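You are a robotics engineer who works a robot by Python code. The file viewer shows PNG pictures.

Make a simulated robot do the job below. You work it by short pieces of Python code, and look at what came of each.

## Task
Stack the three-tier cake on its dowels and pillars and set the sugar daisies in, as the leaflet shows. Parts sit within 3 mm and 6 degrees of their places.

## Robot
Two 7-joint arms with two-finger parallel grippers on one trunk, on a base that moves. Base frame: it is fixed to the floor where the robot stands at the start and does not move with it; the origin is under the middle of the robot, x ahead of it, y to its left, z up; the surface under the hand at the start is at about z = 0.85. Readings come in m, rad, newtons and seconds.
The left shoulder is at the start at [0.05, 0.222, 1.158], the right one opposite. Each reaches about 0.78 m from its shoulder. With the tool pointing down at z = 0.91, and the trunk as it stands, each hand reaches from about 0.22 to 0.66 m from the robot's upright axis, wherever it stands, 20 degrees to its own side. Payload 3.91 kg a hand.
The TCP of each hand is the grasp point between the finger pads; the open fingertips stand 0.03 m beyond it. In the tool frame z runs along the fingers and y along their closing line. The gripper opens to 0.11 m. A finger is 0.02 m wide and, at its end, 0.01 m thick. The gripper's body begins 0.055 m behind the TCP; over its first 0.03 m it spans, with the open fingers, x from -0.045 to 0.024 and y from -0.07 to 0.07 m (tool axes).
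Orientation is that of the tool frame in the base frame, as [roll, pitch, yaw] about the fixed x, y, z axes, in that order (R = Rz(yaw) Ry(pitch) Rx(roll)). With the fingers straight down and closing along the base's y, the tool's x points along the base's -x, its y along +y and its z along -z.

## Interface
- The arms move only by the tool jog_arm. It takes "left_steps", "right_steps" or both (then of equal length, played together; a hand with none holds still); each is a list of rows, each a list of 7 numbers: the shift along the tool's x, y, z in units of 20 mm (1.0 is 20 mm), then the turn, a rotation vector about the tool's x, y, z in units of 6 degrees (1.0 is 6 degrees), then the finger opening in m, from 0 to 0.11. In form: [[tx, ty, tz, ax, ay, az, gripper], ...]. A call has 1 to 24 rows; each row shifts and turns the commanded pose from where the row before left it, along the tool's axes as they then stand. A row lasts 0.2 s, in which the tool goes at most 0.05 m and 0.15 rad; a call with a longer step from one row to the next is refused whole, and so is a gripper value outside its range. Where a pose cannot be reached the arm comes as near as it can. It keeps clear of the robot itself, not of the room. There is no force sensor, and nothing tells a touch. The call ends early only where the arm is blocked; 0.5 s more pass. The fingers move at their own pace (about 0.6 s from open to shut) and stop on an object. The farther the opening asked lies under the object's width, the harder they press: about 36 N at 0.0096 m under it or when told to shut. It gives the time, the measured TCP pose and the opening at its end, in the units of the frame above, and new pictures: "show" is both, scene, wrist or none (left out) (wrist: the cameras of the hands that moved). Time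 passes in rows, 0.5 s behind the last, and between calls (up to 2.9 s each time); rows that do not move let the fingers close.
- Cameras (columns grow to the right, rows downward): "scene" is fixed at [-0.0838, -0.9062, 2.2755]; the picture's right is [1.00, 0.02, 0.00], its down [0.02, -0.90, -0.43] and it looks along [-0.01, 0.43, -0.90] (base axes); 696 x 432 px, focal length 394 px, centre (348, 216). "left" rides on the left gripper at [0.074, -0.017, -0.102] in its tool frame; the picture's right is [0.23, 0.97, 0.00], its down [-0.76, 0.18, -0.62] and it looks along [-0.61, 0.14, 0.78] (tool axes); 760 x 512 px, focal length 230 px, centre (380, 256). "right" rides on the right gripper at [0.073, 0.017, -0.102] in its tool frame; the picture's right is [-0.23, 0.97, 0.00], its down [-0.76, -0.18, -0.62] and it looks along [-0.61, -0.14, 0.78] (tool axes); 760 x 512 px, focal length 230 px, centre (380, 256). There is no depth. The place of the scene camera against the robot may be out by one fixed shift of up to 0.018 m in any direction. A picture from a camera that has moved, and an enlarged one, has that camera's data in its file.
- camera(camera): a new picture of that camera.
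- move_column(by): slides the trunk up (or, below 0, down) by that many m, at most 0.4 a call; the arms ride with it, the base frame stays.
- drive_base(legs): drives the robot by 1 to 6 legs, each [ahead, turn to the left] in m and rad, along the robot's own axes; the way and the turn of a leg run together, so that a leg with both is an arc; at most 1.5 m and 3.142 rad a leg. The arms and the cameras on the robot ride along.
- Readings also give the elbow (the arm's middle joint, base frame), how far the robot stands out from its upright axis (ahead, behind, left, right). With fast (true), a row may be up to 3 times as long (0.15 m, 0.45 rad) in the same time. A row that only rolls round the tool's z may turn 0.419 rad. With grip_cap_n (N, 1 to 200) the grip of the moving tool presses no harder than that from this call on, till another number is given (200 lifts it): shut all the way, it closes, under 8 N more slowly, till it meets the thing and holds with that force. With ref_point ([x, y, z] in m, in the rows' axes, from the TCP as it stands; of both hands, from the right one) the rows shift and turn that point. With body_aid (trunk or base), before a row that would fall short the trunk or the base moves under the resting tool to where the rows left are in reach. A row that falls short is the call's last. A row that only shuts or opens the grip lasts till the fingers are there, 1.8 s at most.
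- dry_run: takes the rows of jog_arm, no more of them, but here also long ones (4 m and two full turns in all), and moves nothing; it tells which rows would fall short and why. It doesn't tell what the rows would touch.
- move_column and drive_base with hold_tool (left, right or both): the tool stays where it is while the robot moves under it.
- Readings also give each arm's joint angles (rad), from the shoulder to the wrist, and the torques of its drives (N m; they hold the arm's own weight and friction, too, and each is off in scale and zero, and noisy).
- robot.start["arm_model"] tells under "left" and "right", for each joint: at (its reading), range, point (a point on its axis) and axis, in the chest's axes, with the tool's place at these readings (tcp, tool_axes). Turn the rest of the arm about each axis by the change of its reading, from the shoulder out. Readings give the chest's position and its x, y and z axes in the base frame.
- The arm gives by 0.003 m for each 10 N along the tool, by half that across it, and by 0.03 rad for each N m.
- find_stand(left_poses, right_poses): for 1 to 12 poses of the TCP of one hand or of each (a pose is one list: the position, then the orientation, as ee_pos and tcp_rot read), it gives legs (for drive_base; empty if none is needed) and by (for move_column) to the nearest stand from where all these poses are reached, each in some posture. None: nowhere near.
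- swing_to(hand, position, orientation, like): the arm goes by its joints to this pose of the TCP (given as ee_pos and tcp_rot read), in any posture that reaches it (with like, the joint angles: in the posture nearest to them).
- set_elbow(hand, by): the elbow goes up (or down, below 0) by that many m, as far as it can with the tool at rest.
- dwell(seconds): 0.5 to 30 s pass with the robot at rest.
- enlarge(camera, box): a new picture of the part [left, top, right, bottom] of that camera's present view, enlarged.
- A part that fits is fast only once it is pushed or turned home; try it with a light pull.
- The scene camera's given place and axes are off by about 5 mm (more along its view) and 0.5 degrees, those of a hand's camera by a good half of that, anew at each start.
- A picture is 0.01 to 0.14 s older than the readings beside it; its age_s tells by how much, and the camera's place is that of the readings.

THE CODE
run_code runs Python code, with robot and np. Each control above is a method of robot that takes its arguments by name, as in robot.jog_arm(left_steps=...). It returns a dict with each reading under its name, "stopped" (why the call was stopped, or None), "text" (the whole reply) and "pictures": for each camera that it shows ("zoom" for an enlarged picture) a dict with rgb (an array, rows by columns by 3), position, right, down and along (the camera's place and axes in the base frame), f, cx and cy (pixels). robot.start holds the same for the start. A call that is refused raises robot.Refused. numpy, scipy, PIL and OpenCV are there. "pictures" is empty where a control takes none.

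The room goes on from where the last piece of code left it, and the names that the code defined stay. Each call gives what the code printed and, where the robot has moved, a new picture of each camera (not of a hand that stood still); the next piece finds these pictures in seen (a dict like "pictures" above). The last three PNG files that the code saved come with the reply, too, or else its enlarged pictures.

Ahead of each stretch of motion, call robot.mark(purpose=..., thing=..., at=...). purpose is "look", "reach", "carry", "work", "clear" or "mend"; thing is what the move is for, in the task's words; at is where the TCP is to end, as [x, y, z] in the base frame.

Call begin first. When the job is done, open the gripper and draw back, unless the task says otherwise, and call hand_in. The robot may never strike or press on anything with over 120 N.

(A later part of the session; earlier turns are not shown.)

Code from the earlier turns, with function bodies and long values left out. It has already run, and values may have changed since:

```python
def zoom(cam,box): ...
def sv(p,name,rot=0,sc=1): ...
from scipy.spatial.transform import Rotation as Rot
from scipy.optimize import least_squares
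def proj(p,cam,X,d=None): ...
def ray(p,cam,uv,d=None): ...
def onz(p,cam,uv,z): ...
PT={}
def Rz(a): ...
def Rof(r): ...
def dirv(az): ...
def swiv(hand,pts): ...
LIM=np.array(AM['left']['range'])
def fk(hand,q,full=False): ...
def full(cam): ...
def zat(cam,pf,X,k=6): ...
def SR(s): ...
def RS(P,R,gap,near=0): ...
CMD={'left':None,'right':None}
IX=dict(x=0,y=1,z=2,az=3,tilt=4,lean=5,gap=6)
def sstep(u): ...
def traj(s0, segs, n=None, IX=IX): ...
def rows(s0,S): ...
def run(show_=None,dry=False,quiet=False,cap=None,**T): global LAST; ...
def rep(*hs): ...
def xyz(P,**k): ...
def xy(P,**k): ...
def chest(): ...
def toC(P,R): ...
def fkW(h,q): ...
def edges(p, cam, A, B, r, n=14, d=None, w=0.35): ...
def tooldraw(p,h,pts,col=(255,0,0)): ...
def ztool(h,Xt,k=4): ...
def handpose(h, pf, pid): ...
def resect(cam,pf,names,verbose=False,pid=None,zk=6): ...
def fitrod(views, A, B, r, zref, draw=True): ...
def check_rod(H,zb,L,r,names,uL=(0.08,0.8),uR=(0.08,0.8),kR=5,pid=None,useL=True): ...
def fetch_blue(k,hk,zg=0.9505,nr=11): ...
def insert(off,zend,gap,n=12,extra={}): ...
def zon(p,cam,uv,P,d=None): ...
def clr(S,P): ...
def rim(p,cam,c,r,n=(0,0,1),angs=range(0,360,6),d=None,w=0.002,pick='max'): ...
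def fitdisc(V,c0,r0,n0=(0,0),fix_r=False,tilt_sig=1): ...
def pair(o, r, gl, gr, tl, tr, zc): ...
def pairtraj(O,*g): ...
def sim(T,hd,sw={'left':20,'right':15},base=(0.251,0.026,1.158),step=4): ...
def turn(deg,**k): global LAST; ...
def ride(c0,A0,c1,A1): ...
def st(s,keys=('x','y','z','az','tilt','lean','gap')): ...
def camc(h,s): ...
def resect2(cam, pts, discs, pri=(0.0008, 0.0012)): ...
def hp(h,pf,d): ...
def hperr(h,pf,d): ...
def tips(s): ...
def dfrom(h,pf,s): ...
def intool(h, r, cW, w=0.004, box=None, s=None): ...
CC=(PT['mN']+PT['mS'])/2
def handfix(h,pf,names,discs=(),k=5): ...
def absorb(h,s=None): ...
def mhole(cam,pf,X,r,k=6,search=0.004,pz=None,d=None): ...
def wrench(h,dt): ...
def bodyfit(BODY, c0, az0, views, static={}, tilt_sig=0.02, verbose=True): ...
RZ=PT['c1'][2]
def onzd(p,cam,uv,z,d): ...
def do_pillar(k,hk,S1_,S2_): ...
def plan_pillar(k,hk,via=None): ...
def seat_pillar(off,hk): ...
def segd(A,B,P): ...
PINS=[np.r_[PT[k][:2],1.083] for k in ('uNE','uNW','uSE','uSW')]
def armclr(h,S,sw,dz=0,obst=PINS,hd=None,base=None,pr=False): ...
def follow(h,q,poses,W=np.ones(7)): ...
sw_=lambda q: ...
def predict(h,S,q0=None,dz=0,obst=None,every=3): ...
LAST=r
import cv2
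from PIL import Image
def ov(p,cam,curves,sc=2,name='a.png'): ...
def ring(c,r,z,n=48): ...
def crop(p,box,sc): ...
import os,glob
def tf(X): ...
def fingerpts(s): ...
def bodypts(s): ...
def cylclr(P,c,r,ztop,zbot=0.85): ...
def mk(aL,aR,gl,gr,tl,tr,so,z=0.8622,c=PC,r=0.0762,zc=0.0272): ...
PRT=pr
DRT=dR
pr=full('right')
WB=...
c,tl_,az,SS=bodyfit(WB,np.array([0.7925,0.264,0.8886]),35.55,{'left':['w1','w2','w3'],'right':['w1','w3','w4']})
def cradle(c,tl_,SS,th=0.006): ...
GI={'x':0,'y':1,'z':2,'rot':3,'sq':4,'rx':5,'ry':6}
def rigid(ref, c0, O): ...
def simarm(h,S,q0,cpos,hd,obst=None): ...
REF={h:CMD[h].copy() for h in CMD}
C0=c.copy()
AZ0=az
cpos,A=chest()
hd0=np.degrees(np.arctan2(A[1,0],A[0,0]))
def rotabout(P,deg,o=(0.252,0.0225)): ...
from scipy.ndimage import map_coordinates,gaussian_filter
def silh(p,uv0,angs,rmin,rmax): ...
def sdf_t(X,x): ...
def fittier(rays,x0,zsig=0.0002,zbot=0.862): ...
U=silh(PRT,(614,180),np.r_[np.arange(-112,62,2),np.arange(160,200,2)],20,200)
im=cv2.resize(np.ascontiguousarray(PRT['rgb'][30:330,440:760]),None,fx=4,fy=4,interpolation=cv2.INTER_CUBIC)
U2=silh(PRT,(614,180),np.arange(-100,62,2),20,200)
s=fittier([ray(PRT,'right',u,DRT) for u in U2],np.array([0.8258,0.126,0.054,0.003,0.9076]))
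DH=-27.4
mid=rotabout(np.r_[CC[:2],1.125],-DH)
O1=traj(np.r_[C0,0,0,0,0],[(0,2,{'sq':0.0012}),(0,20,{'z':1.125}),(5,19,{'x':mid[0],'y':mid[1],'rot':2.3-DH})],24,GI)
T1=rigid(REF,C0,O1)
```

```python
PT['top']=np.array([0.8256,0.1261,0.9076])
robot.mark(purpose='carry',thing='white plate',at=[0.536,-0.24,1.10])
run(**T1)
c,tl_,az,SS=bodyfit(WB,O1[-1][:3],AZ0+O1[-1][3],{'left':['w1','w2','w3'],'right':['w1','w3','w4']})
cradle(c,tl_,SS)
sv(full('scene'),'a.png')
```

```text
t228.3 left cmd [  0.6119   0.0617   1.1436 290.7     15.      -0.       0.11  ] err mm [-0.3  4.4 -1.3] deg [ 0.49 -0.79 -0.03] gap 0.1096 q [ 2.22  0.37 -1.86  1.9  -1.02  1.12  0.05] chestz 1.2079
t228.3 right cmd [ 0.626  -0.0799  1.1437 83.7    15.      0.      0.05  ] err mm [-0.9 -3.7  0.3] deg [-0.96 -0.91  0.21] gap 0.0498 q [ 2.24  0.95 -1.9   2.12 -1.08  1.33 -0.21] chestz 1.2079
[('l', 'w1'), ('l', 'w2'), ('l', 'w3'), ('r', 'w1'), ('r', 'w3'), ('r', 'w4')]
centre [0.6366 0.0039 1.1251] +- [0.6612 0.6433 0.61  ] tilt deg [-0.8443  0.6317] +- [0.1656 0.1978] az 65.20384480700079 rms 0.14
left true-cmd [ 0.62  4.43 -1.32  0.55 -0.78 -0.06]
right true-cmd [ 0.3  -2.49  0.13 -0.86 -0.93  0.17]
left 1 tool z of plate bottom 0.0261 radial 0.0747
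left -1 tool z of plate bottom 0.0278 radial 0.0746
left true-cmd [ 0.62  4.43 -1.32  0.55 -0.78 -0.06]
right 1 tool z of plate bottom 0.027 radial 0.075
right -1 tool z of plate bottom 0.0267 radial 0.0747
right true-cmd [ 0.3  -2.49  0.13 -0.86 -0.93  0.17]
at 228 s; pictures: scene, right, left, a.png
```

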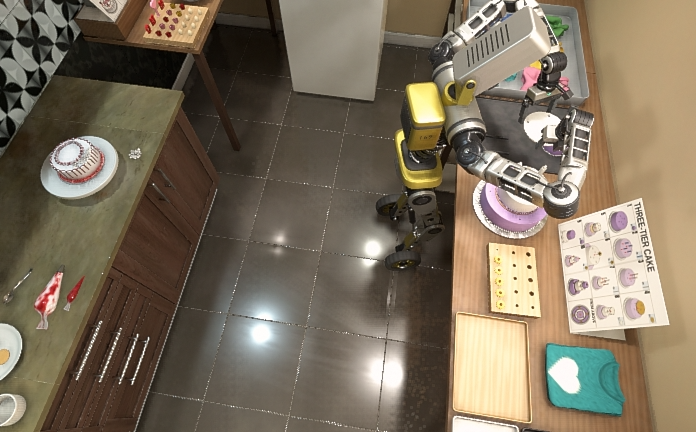

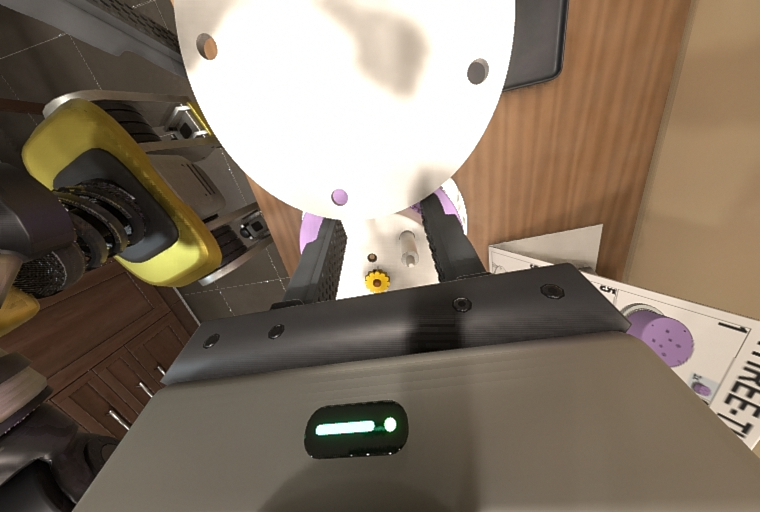

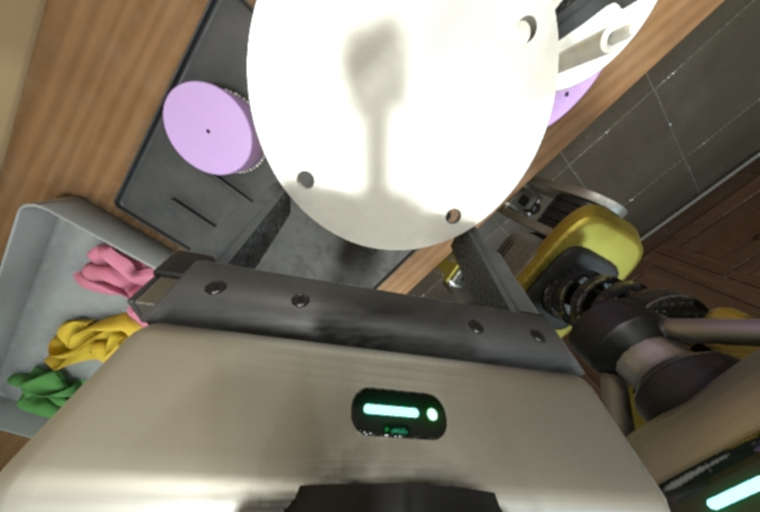

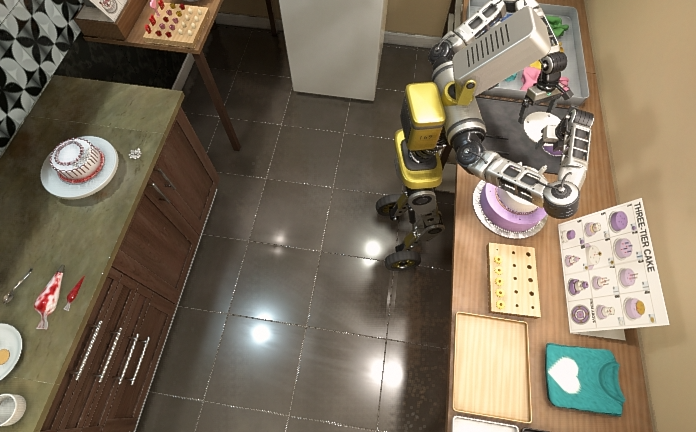

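```python
robot.mark(purpose='carry',thing='white plate',at=[0.536,-0.24,1.14])
cb={h:CMD[h].copy() for h in CMD}; c_before=c.copy(); az_before=az
r_=turn(DH); ride(*r_)
D=r_[3]@r_[1].T; cg=D@(c_before-r_[0])+r_[2]; cg[2]=c_before[2]; ag=az_before+np.degrees(np.arctan2(D[1,0],D[0,0])); print(cg,ag)
c,tl_,az,SS=bodyfit(WB,cg,ag,{'left':['w1','w2','w3'],'right':['w1','w3','w4'],'scene':['w1','w2','w3','w4']},static={'left':['hN','hE','hW','uN'],'right':['hS','hW','hE'],'scene':['hS','hW','hE']})
cradle(c,tl_,SS)
sv(zoom('scene',[470,130,586,202]),'a.png')
```

```text
stopped None chest [0.2511 0.0255 1.2079] -19.90087015637509
t234.3 left cmd [  0.5882  -0.1078   1.1436 263.4161  15.      -0.       0.11  ] err mm [ 1.6  3.  -1.8] deg [ 0.56 -0.79 -0.03] gap 0.1096 q [ 2.22  0.37 -1.86  1.9  -1.02  1.12  0.05] chestz 1.2079
t234.3 right cmd [ 0.5359 -0.2401  1.1437 56.4161 15.      0.      0.05  ] err mm [-1.7 -3.1  0.4] deg [-0.55 -0.96 -0.03] gap 0.0497 q [ 2.24  0.94 -1.9   2.12 -1.08  1.33 -0.21] chestz 1.2079
[ 0.5837 -0.1705  1.1251] 37.91998299235182
[('l', 'w1'), ('l', 'w2'), ('l', 'w3'), ('r', 'w1'), ('r', 'w3'), ('r', 'w4'), ('s', 'w1'), ('s', 'hS'), ('s', 'hW')]
centre [ 0.5833 -0.1704  1.1252] +- [0.2681 0.3327 0.4767] tilt deg [-0.2707  0.9433] +- [0.1115 0.2294] az 38.087957348971884 rms 0.20
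left true-cmd [ 1.93  3.8  -1.09  0.67 -0.77  0.03]
right true-cmd [-1.08 -2.42 -0.24 -0.5  -0.91  0.02]
left 1 tool z of plate bottom 0.0261 radial 0.0747
left -1 tool z of plate bottom 0.0279 radial 0.0746
left true-cmd [ 1.93  3.8  -1.09  0.67 -0.77  0.03]
right 1 tool z of plate bottom 0.0269 radial 0.075
right -1 tool z of plate bottom 0.0264 radial 0.0749
right true-cmd [-1.08 -2.42 -0.24 -0.5  -0.91  0.02]
at 234 s; pictures: scene, right, left, a.png
```

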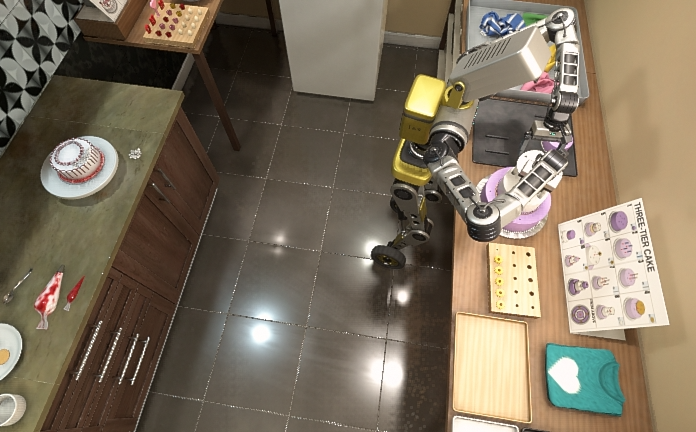

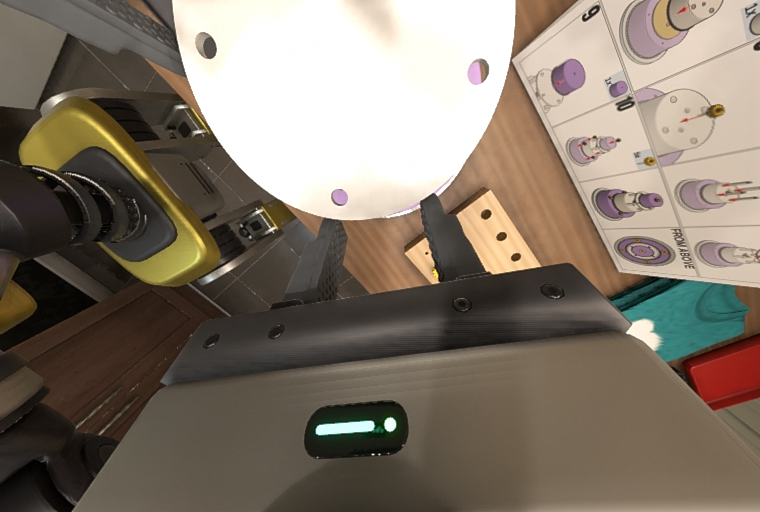

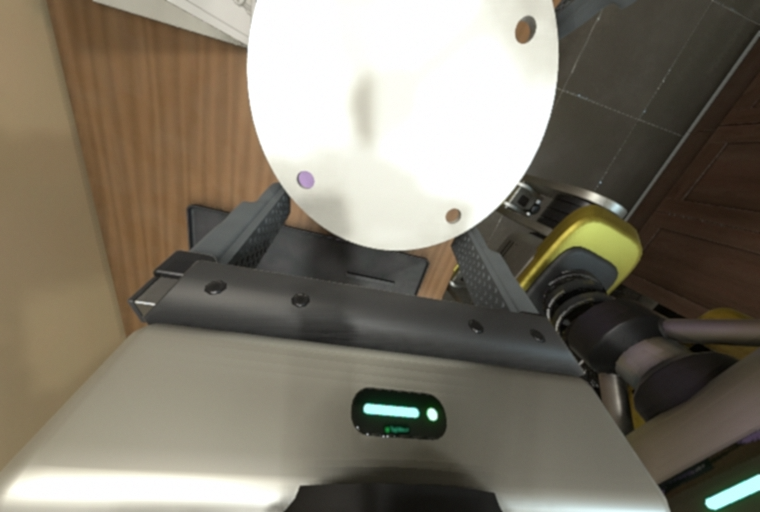

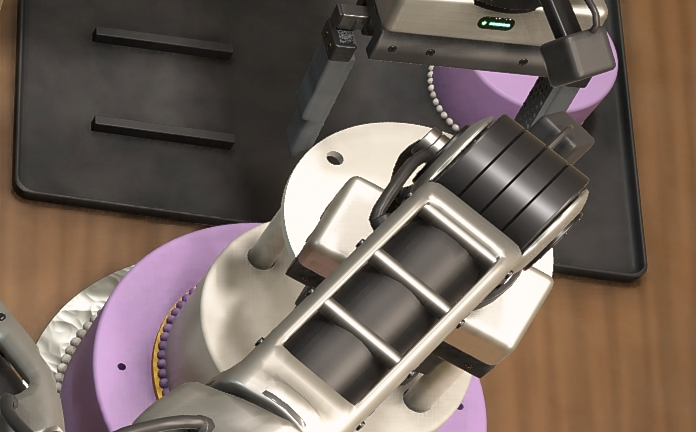

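```python
REF={h:CMD[h].copy() for h in CMD}; C0=c.copy()
O=traj(np.r_[C0,0,0,0,0],[(0,4,{'x':0.5834,'y':-0.1698,'rot':38.27-az,'rx':-np.degrees(tl_[0]),'ry':-np.degrees(tl_[1])}),(0,6,{'z':1.0915})],6,GI)
robot.mark(purpose='carry',thing='white plate',at=[0.536,-0.24,1.11])
run(**rigid(REF,C0,O))
c,tl_,az,SS=bodyfit(WB,O[-1][:3],38.27,{'left':['w1','w2','w3'],'right':['w1','w3','w4'],'scene':['w1','w2','w3','w4']},static={'scene':['hS','hW','hE']})
def holeviews(c,az,SS,name='a.png'):
    out=[]
    for h,ks in (('left',['w2','w1','w3']),('right',['w1','w3','w4'])):
        pf=full(h); row=[]
        for k in ks:
            X=c+Rz(az)@WB[k]; z=zat(h,pf,X,12); im=np.ascontiguousarray(z['rgb']).copy()
            row.append(cv2.resize(im,(506,341))); cv2.putText(row[-1],h+' '+k,(5,25),0,0.8,(255,0,0),2)
        out.append(np.hstack(row))
    Image.fromarray(np.vstack(out)).save(name)
holeviews(c,az,SS)
```

```text
t236.0 left cmd [  0.5878  -0.1073   1.1103 263.3607  14.6239   0.9376   0.11  ] err mm [ 1.2  3.4 -1.2] deg [ 0.61 -0.64  0.07] gap 0.1096 q [ 2.18  0.36 -1.92  1.95 -1.11  1.04  0.11] chestz 1.2079
t236.0 right cmd [ 0.5359 -0.2397  1.109  56.7763 15.7443 -0.6634  0.05  ] err mm [-3.1 -3.  -0.2] deg [-0.51 -0.96 -0.34] gap 0.0498 q [ 2.17  0.97 -1.94  2.18 -1.19  1.24 -0.19] chestz 1.2079
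[('s', 'w1'), ('s', 'hS'), ('s', 'hW'), ('l', 'w1'), ('l', 'w2'), ('l', 'w3'), ('r', 'w1'), ('r', 'w3'), ('r', 'w4')]
centre [ 0.5833 -0.1698  1.0915] +- [0.2664 0.3312 0.4811] tilt deg [-0.0845 -0.0785] +- [0.1121 0.2281] az 38.1914251649107 rms 0.22
left true-cmd [ 1.98  3.85 -1.12  0.6  -0.64  0.05]
right true-cmd [-1.33 -2.28 -0.31 -0.51 -0.84 -0.25]
at 236 s; pictures: scene, right, left, a.png
```

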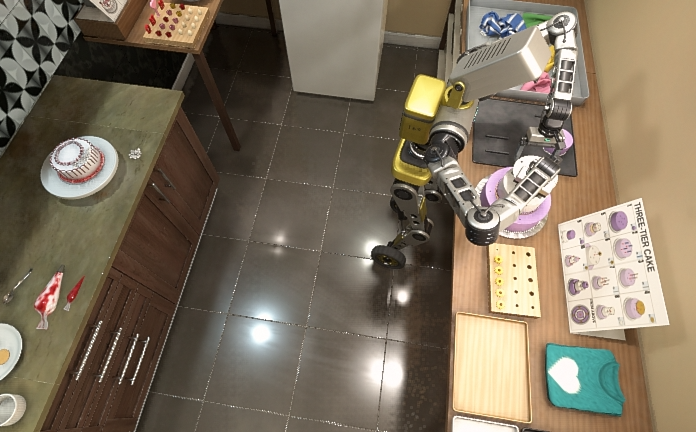

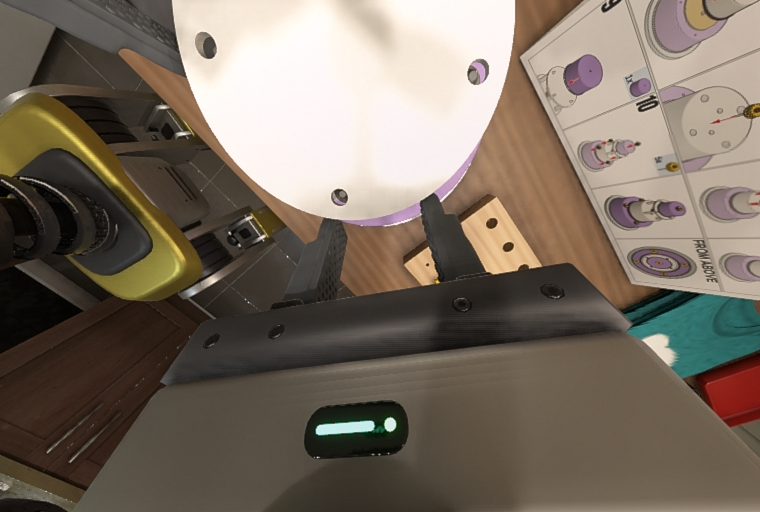

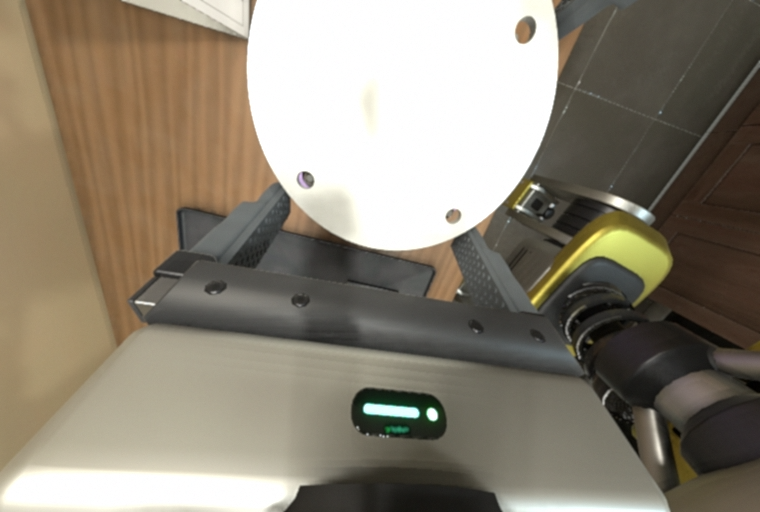

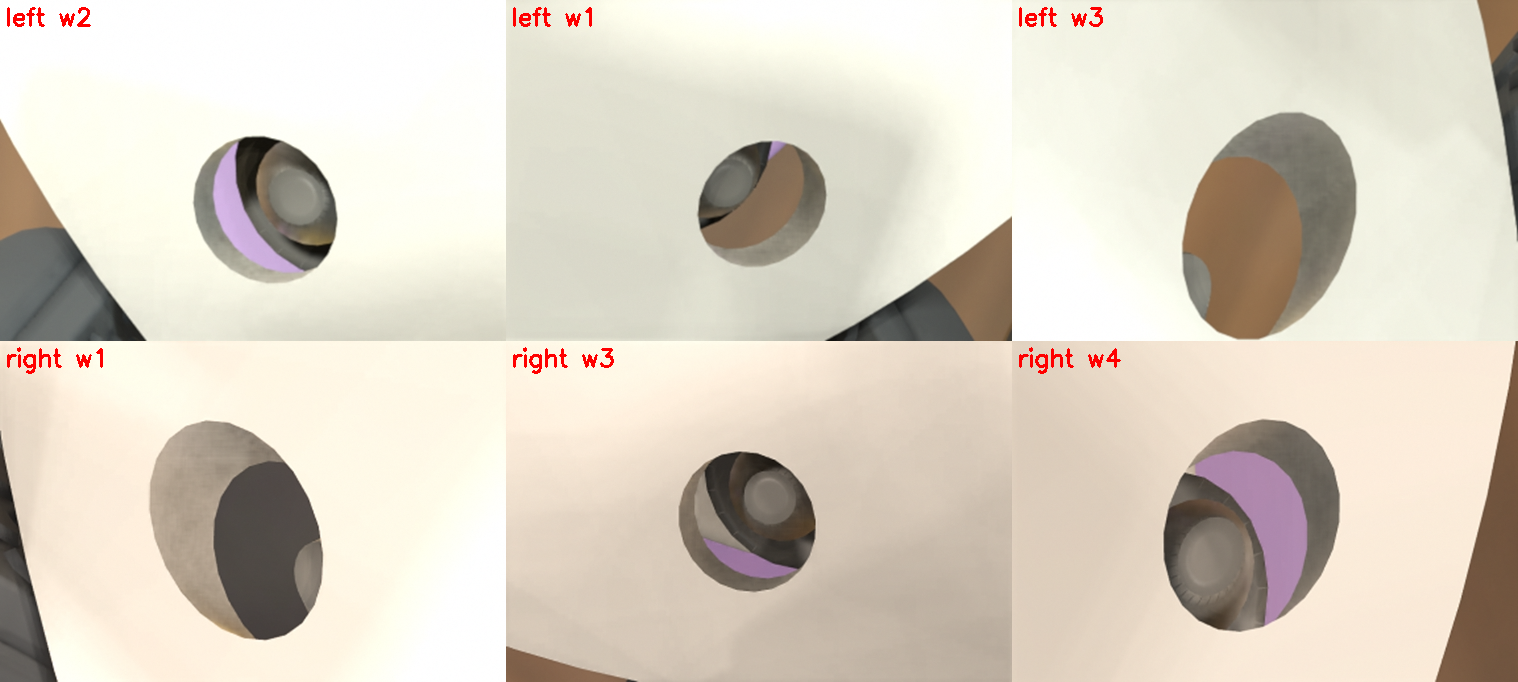

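```python
obs=[('left','w2',(293,195),(265.5,209.5)),('left','w1',(224,183),(256,204)),('right','w3',(263,156),(241.5,180)),('right','w4',(201,212),(240,184))]
E=[];RP=[]
for h,k,up,uh in obs:
    pf=full(h); X=c+Rz(az)@WB[k]; z=zat(h,pf,X,12); sc_=760/506
    H=onz(z,h,np.array(uh)*sc_,c[2]); Pn=onz(z,h,np.array(up)*sc_,1.083)
    print(h,k,'pin-hole mm',np.round((Pn-H)[:2]*1e3,2)); E.append((Pn-H)[:2]); RP.append((Rz(az)@WB[k])[:2])
E=np.array(E);RP=np.array(RP)
print('mean',E.mean(0)*1e3,'rot deg',np.degrees(np.mean([np.cross(r_,e)/0.063**2 for r_,e in zip(RP,E)])),'radial',np.mean([r_@e/0.063 for r_,e in zip(RP,E)])*1e3)
sv(z,'a.png')
```

```text
left w2 pin-hole mm [ 0.11 -0.05]
left w1 pin-hole mm [-0.32  0.5 ]
right w3 pin-hole mm [0.23 0.29]
right w4 pin-hole mm [0.88 0.28]
mean [0.228  0.2554] rot deg 0.1390618065941617 radial 0.15284343163482136
at 236 s; pictures: a.png
```

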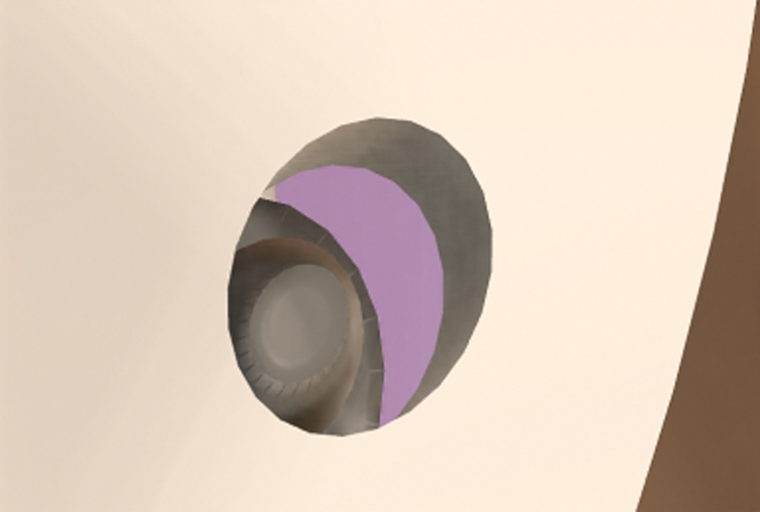

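```python
O2=traj(O[-1],[(0,2,{'x':O[-1][0]+0.00023,'y':O[-1][1]+0.00025,'rot':O[-1][3]+0.14}),(0,7,{'z':1.0765})],7,GI)
robot.mark(purpose='carry',thing='white plate',at=[0.536,-0.24,1.094])
run(**rigid(REF,C0,O2))
c,tl_,az,SS=bodyfit(WB,np.r_[CC[:2],1.077],38.3,{'left':['w1','w2','w3'],'right':['w1','w3','w4'],'scene':['w1','w2','w3','w4']},static={'scene':['hS','hW','hE']})
holeviews(c,az,SS)
```

```text
t237.6 left cmd [  0.5879  -0.107    1.0953 263.5004  14.6261   0.9386   0.11  ] err mm [ 0.7  2.6 -1.8] deg [ 0.99 -0.93  0.07] gap 0.1096 q [ 2.16  0.35 -1.94  1.96 -1.15  1.01  0.14] chestz 1.2079
t237.6 right cmd [ 0.5363 -0.2396  1.094  56.9168 15.7427 -0.6653  0.05  ] err mm [-2.5 -3.6 -0.5] deg [-0.48 -0.85 -0.46] gap 0.0498 q [ 2.14  0.97 -1.95  2.2  -1.23  1.21 -0.19] chestz 1.2079
[('s', 'hS'), ('s', 'hW'), ('l', 'w2'), ('r', 'w3'), ('r', 'w4')]
centre [ 0.5837 -0.1693  1.0776] +- [0.6899 0.636  1.1505] tilt deg [ 0.4204 -0.1549] +- [1.0837 1.1385] az 38.672679421188114 rms 0.24
left true-cmd [ 2.13  4.26 -1.62  0.99 -0.9   0.13]
right true-cmd [-0.87 -2.23  0.45 -0.48 -0.73 -0.32]
at 238 s; pictures: scene, right, left, a.png
```

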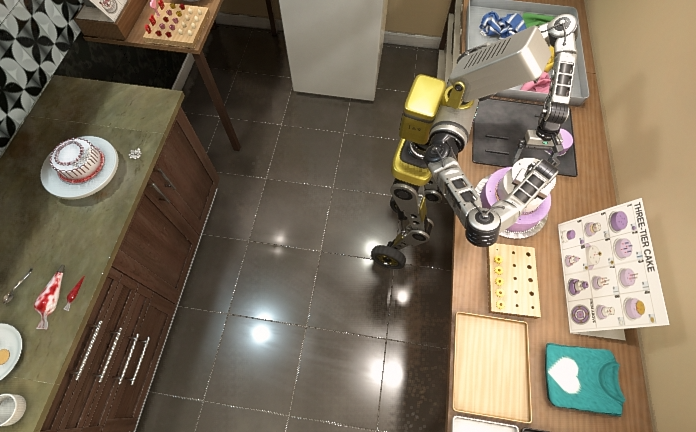

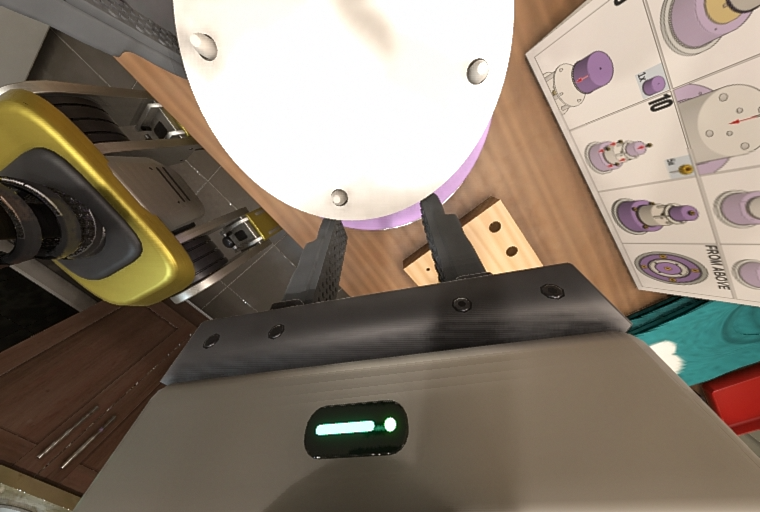

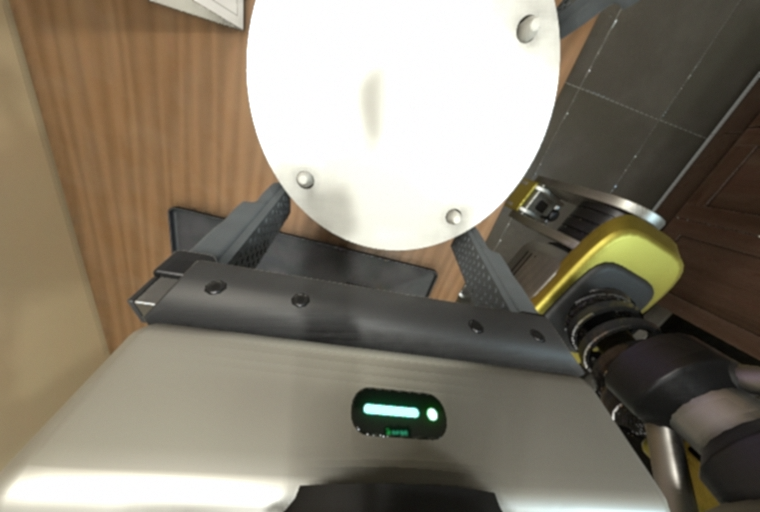

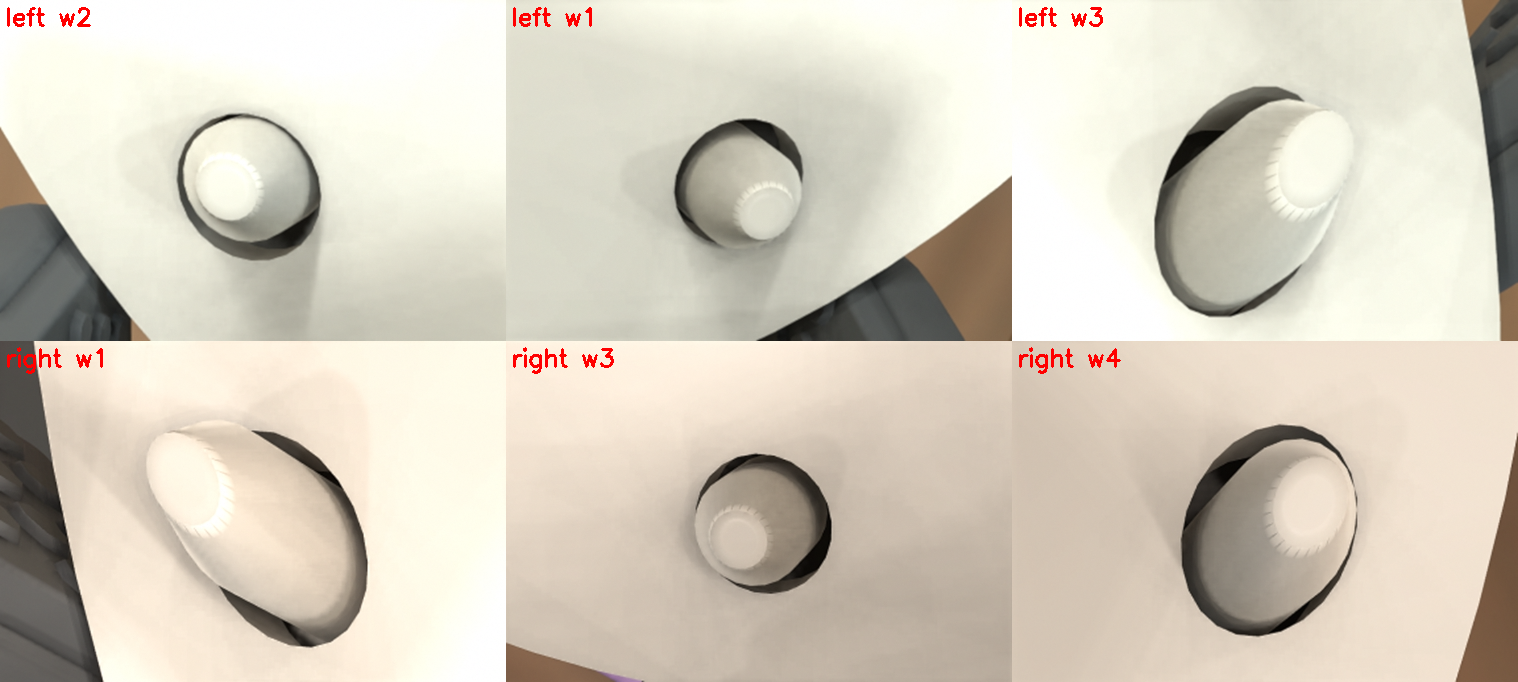

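```python
ps=full('scene'); z=zoom('scene',[500,180,696,350]); sv(z,'a.png',0,2); ZL=z
print(z['rgb'].shape)
```

```text
(432, 696, 3)
at 238 s; pictures: a.png
```

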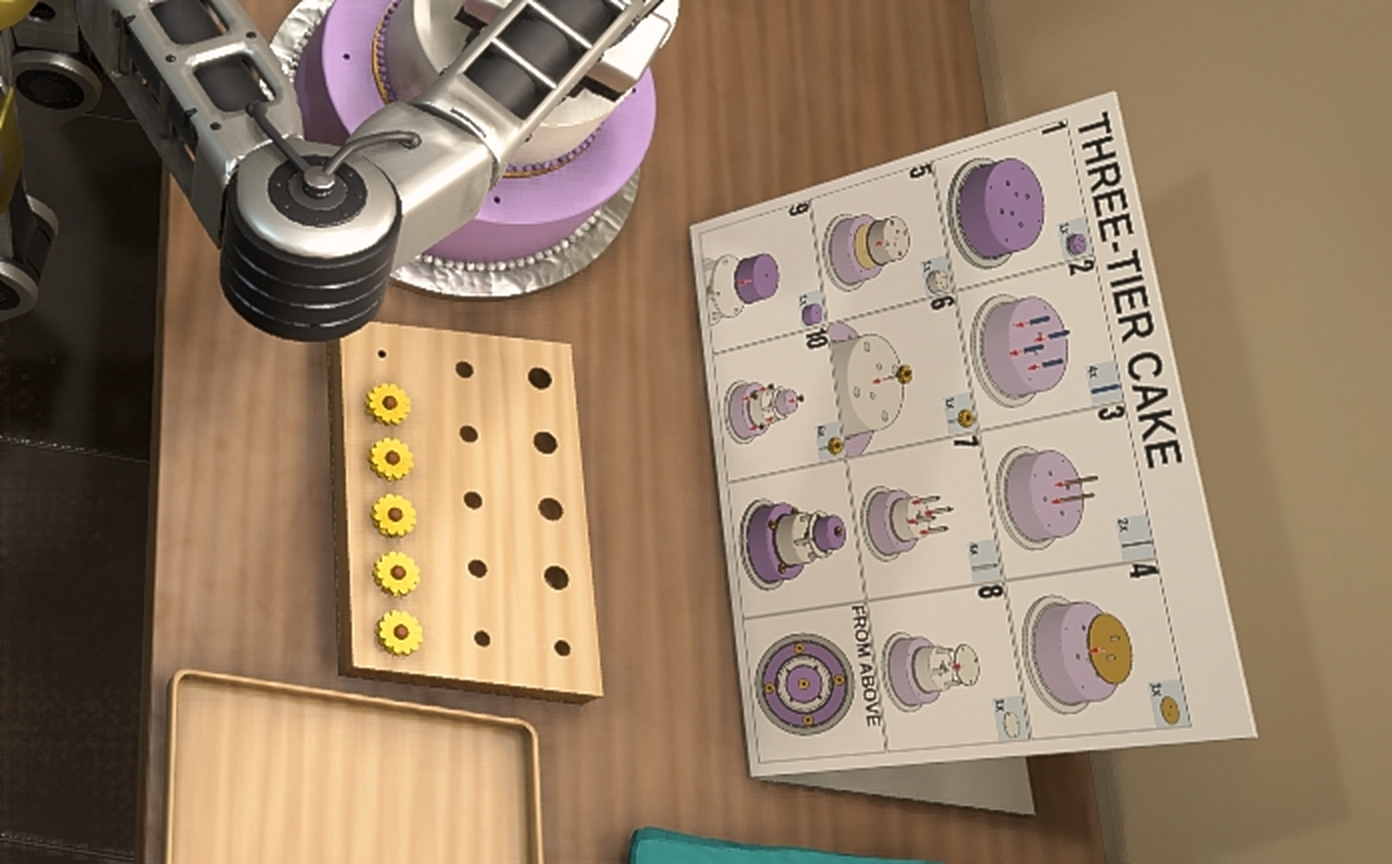

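```python
B0=onz(ZL,'scene',(691/2,226/2),0.851); B1=onz(ZL,'scene',(752/2,777/2),0.851); print(B0,B1,onz(ZL,'scene',(1034/2,815/2),0.851))
e=(B1-B0)/np.linalg.norm(B1-B0); LT=[]
for Bq,uv in ((B0,(1115/2,91/2)),(B1,(1257/2,737/2))):
    o,v=ray(ZL,'scene',uv); t=((Bq-o)@e)/(v@e); LT.append(o+t*v)
print(LT)
LEAF=np.array([B0+(B1-B0)*a+(LT[0]+(LT[1]-LT[0])*a-(B0+(B1-B0)*a))*b for a in np.linspace(0,1,30) for b in np.linspace(0,1,25)])
print('wall base',onz(ZL,'scene',(985/2,100/2),0.849),onz(ZL,'scene',(1100/2,800/2),0.849))
for h in ('left','right'):
    p_,R_t,pts_,axs_=fk(h,LAST[h+'_joint angles'],True); cpos,A=chest(); print(h,np.round(cpos+pts_@A.T,3), np.round(R_t.T@(pts_[5]-p_),3))
sv(ZL,'a.png')
```

```text
[ 0.7627 -0.2531  0.851 ] [ 0.7148 -0.672   0.851 ] [ 0.9034 -0.6942  0.851 ]
[array([ 0.9121, -0.2702,  1.1112]), array([ 0.8643, -0.6891,  1.1119])]
wall base [ 1.0265 -0.1356  0.849 ] [ 0.9535 -0.6832  0.849 ]
left [[ 0.352  0.157  1.208]
 [ 0.374  0.218  1.208]
 [ 0.45   0.222  1.255]
 [ 0.63   0.214  1.361]
 [ 0.628  0.122  1.34 ]
 [ 0.59  -0.06   1.278]
 [ 0.589 -0.073  1.225]] [ 0.    0.   -0.19]
right [[ 0.245 -0.14   1.208]
 [ 0.223 -0.2    1.208]
 [ 0.238 -0.284  1.235]
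 [ 0.292 -0.476  1.3  ]
 [ 0.37  -0.423  1.297]
 [ 0.505 -0.282  1.277]
 [ 0.514 -0.271  1.224]] [-0.   -0.   -0.19]
at 238 s; pictures: a.png
```

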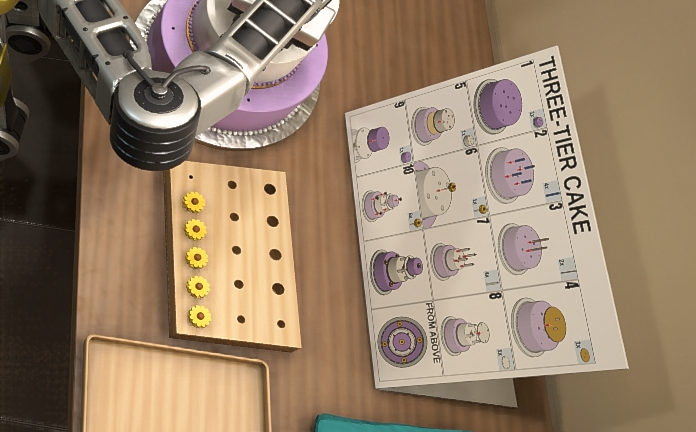

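```python
fs=sorted(glob.glob('pics/*_left.png')); sel=[f for f in fs if 560<int(f[5:8])<745]; print(sel)
out=[]
for f in sel[::2][:12]:
    im=np.array(Image.open(f).convert('RGB'))[0:300,130:630].copy(); cv2.putText(im,f[5:8],(3,20),0,0.7,(255,0,0),2); out.append(im)
while len(out)%3: out.append(np.zeros_like(out[0]))
Image.fromarray(np.vstack([np.hstack(out[i:i+3]) for i in range(0,len(out),3)])).save('a.png')
im=Image.open('pics/000_scene.png').convert('RGB').crop((440,70,560,260)).resize((720,1140),Image.BICUBIC); im.save('b.png')
```

```text
['pics/564_left.png', 'pics/567_left.png', 'pics/573_left.png', 'pics/590_left.png', 'pics/592_left.png', 'pics/603_left.png', 'pics/626_left.png', 'pics/628_left.png', 'pics/641_left.png', 'pics/643_left.png', 'pics/647_left.png', 'pics/668_left.png', 'pics/681_left.png', 'pics/685_left.png', 'pics/703_left.png', 'pics/713_left.png', 'pics/718_left.png', 'pics/734_left.png', 'pics/743_left.png']
at 238 s; pictures: a.png, b.png
```

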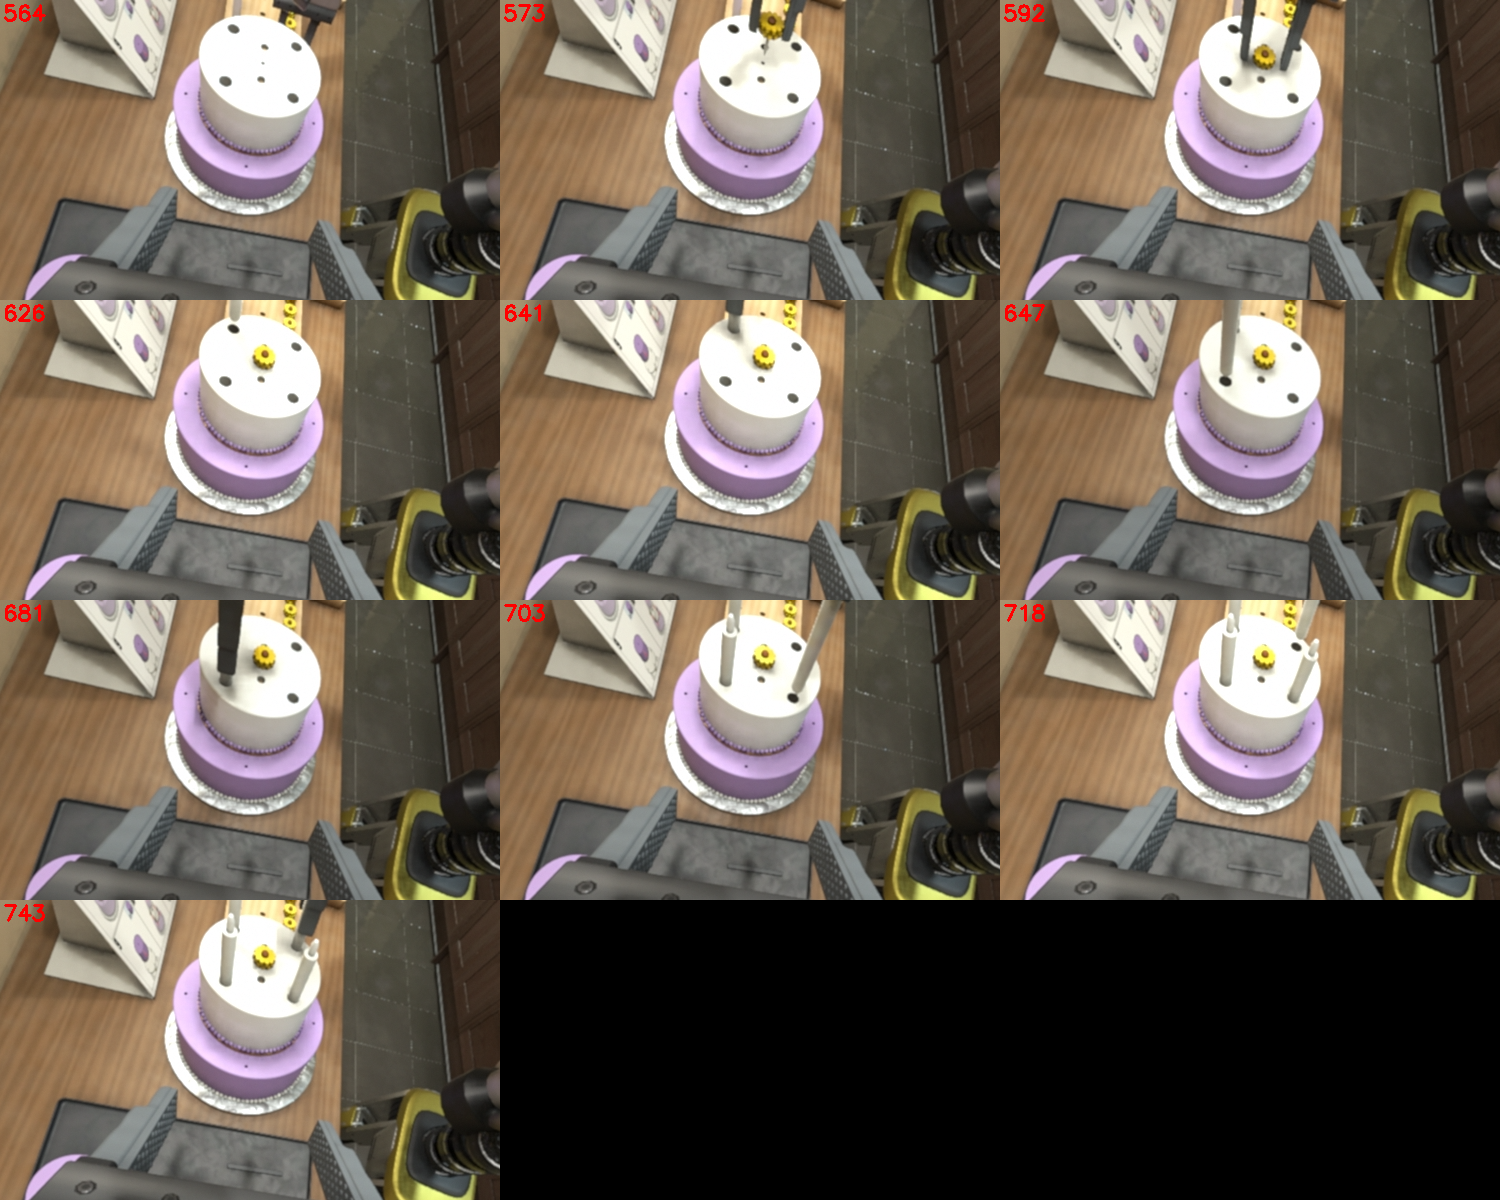

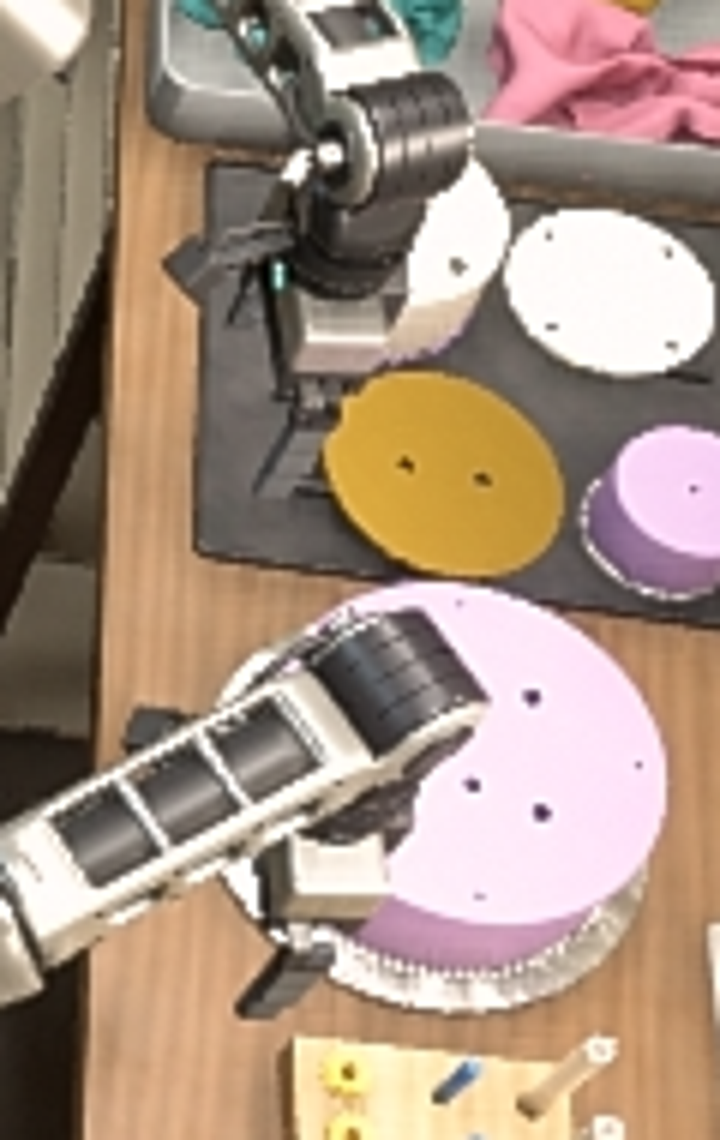

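```python
def handpts(h,s):
    R=SR(s); P=[fingerpts(s)]
    P.append(np.array([s[:3]+R@np.array([x,y,z]) for x in np.linspace(-0.046,0.028,6) for y in np.linspace(-0.072,0.072,11) for z in np.linspace(-0.055,-0.115,7)]))
    P.append(np.array([s[:3]+R@np.array([0.045*np.cos(a),0.045*np.sin(a),z]) for a in np.linspace(0,6.28,16) for z in np.linspace(-0.115,-0.23,8)]))
    g=np.array([[x,y,z] for x in (-1,0,1) for y in (-1,0,1) for z in (-1,0,1) if (x,y,z)!=(0,0,0)],float); g/=np.linalg.norm(g,axis=1)[:,None]
    P.append(camc(h,s)+0.03*g); return P
def cyl(P,c,r,z0,z1):
    d=np.linalg.norm(P[:,:2]-np.array(c)[:2],axis=1)-r; dz=np.maximum(P[:,2]-z1,z0-P[:,2])
    return np.where((d>0)&(dz>0),np.hypot(d,dz),np.maximum(d,dz)).min()
CAKE={'base':(CC,0.127,0.84,0.9407),'beads':(CC,0.0895,0.94,0.952),'white':(CC,0.084,0.94,1.015),'plate':(CC,0.0762,1.071,1.077)}
for i,p_ in enumerate(PINS): CAKE['pil%d'%i]=(p_,0.008,1.0,1.071); CAKE['pin%d'%i]=(p_,0.004,1.07,1.083)
def handclr(h,S,obj=None,names=('finger','body','wrist','cam')):
    obj=obj or CAKE; best={}
    S=np.atleast_2d(S)
    if len(S)>1: S=np.vstack([S[:1]]+[np.linspace(S[i],S[i+1],3)[1:] for i in range(len(S)-1)])
    for i,s in enumerate(S):
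        for nm,P in zip(names,handpts(h,s)):
            for k,o in obj.items():
                d=cyl(P,*o)
                if d<best.get(nm,(9,))[0]: best[nm]=(round(d,4),k,i/2)
            if nm!='finger':
                d=np.linalg.norm(P[::3,None]-LEAF[None],axis=2).min() if P[:,0].max()>0.68 and P[:,1].min()<-0.15 else 9
                if d<best.get('leaf',(9,))[0]: best['leaf']=(round(d,3),nm,i/2)
    print('  ',h,{k:(float(v[0]),v[1],v[2]) for k,v in best.items()})
def armsim(h,S,q0=None,cpos=None,hd=None,obj=None,pr_=False):
    obj=obj or CAKE; c_,A=chest()
    cpos=c_ if cpos is None else np.array(cpos); A=A if hd is None else Rz(hd)
    S=np.vstack([np.linspace(S[i],S[i+1],3)[1:] for i in range(len(S)-1)])
    Q=follow(h,LAST[h+'_joint angles'] if q0 is None else q0,[(A.T@(s[:3]-cpos),A.T@SR(s)) for s in S]); res=[]
    for q in Q:
        pts=cpos+fk(h,q,True)[2]@A.T; L=np.vstack([np.linspace(pts[1],pts[3],15),np.linspace(pts[3],pts[5],15)]); m=np.minimum(q-LIM[:,0],LIM[:,1]-q)
        res.append((min(cyl(L,*o) for o in obj.values()),np.degrees(swiv(h,fk(h,q,True)[2])),m.min(),m.argmin()+1))
    res=np.array(res); i=res[:,2].argmin()
    print('  ',h[0],'axis clr %.3f(row %.1f) sw %.0f->%.0f margin %.2f(j%d row %.1f) maxdq %.2f'%(res[:,0].min(),res[:,0].argmin()/2,res[0,1],res[-1,1],res[i,2],res[i,3],i/2,np.abs(np.diff(Q,axis=0)).max()*2),'q',np.round(Q[-1],2),'elbow',np.round(pts[3],2))
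    return Q
def dpose(P,zs,az,tilt=-15,gap=0.044,up=0.0):
    # hand pose with the daisy's axis through the fingertips; zs: the surface its head rests on
    t=np.radians(tilt); return np.r_[np.array(P[:2])-0.027*np.sin(t)*dirv(az)[:2],zs+0.002+0.01*abs(np.sin(t))+0.03*np.cos(t)+up,az,tilt,0,gap]
def st_(s,keys): return {k:s[IX[k]] for k in keys}
TIER=PT['top'].copy()
Lh=np.r_[TIER[:2]-0.022*dirv(263.5)[:2],0.951,263.5,0,0,0.11]
cl,cr=CMD['left'],CMD['right']
l1=cl[:2]-0.014*dirv(cl[3])[:2]; r1=cr[:2]-0.014*dirv(cr[3])[:2]
TL=traj(cl,[(0,3,{'x':l1[0],'y':l1[1]}),(2,13,{'y':Lh[1]}),(2,4,{'z':cl[2]+0.012}),(5,15,{'x':Lh[0],'tilt':0,'lean':0}),(7,16,{'z':Lh[2]})],24)
Rh=dpose(PT['D6'],RZ,-96.3,up=0.03)
TRfull=traj(cr,[(0,3,{'x':r1[0],'y':r1[1]}),(2,19,{'x':Rh[0],'y':Rh[1]}),(4,20,{'az':-50}),(6,18,{'tilt':-8,'lean':0,'gap':0.044}),(6,18,{'z':0.99})],24)
handclr('left',TL[3:],{**CAKE,'tier':(TIER,0.0538,0.85,0.9076)}); handclr('right',TRfull[3:])
QL=armsim('left',TL); QR=armsim('right',TRfull)
TR2=traj(TRfull[-1],[(0,10,st_(Rh,['az','tilt','z']))],10); armsim('right',TR2,QR[-1])
run(left=TL,right=TRfull,dry=True)
sv(ZL,'a.png')
```

```text
left {'finger': (0.0136, 'plate', 0.0), 'body': (0.0824, 'plate', 0.0), 'wrist': (0.1429, 'pin1', 0.0), 'cam': (0.1205, 'pin0', 0.0)}
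   right {'finger': (0.0158, 'plate', 0.0), 'body': (0.0779, 'pin3', 0.0), 'wrist': (0.1371, 'pin3', 0.0), 'cam': (0.117, 'plate', 1.0)}
   l axis clr 0.206(row 0.0) sw 30->27 margin 0.31(j4 row 7.0) maxdq 0.10 q [ 1.84  0.81 -2.23  1.45 -1.31  1.15 -0.81] elbow [0.64 0.34 1.25]
   r axis clr 0.210(row 0.0) sw 12->17 margin 0.31(j4 row 1.5) maxdq 0.09 q [ 1.96  1.24 -2.21  1.3  -1.31  1.47  0.51] elbow [ 0.23 -0.5   1.24]
   r axis clr 0.314(row 0.0) sw 17->23 margin 0.34(j3 row 8.5) maxdq 0.09 q [ 1.82  1.24 -2.23  1.18 -1.07  1.32  1.13] elbow [ 0.23 -0.5   1.22]
Traceback (most recent call last):
  File "code117", line 51, in <module>
    run(left=TL,right=TRfull,dry=True)
    ~~~^^^^^^^^^^^^^^^^^^^^^^^^^^^^^^^
  File "code22", line 72, in run
    assert a<0.05 and (np.linalg.norm(r[~roll,3:6],axis=1)*np.radians(6)<0.15).all(),(h,a,b)
           ^^^^^^^^^^^^^^^^^^^^^^^^^^^^^^^^^^^^^^^^^^^^^^^^^^^^^^^^^^^^^^^^^^^^^^^^^
AssertionError: ('right', np.float64(0.029490219932616676), np.float64(0.15023835363171048))
at 238 s; pictures: none, as the robot has not moved
```

```python
TRfull=traj(cr,[(0,3,{'x':r1[0],'y':r1[1]}),(2,19,{'x':Rh[0],'y':Rh[1]}),(4,20,{'az':-46}),(6,18,{'tilt':-8,'lean':0,'gap':0.044}),(6,18,{'z':0.99})],24)
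assert run(left=TL,right=TRfull,dry=True)
robot.mark(purpose='reach',thing='top tier (after letting go of the plate)',at=[float(v) for v in Lh[:3]])
run(left=TL,right=TRfull)
pl=full('left'); ps=full('scene')
z=zoom('scene',[478,140,566,240]); 
im=np.ascontiguousarray(z['rgb']).copy()
for X in ring(CC,0.0762,1.077,36)+[p_ for p_ in PINS]:
    u=proj(z,'scene',np.array(X)); cv2.circle(im,(int(u[0]),int(u[1])),1,(255,0,0),-1)
Image.fromarray(im).resize((1392,864),Image.BICUBIC).save('a.png')
```

```text
dry 24 every row is in reach
t242.8 left cmd [  0.8281   0.148    0.951  263.5004   0.       0.       0.11  ] err mm [-1.8  1.6 -0.6] deg [0.3  0.17 0.38] gap 0.1095 q [ 1.8   0.84 -2.15  1.47 -1.36  1.18 -0.79] chestz 1.2081
t242.8 right cmd [  0.4702  -0.592    0.99   -46.      -8.       0.       0.044 ] err mm [-1.5  0.5  0.1] deg [-0.01  0.09 -0.21] gap 0.0447 q [ 1.93  1.25 -2.17  1.3  -1.33  1.48  0.45] chestz 1.2081
at 243 s; pictures: scene, right, left, a.png
```

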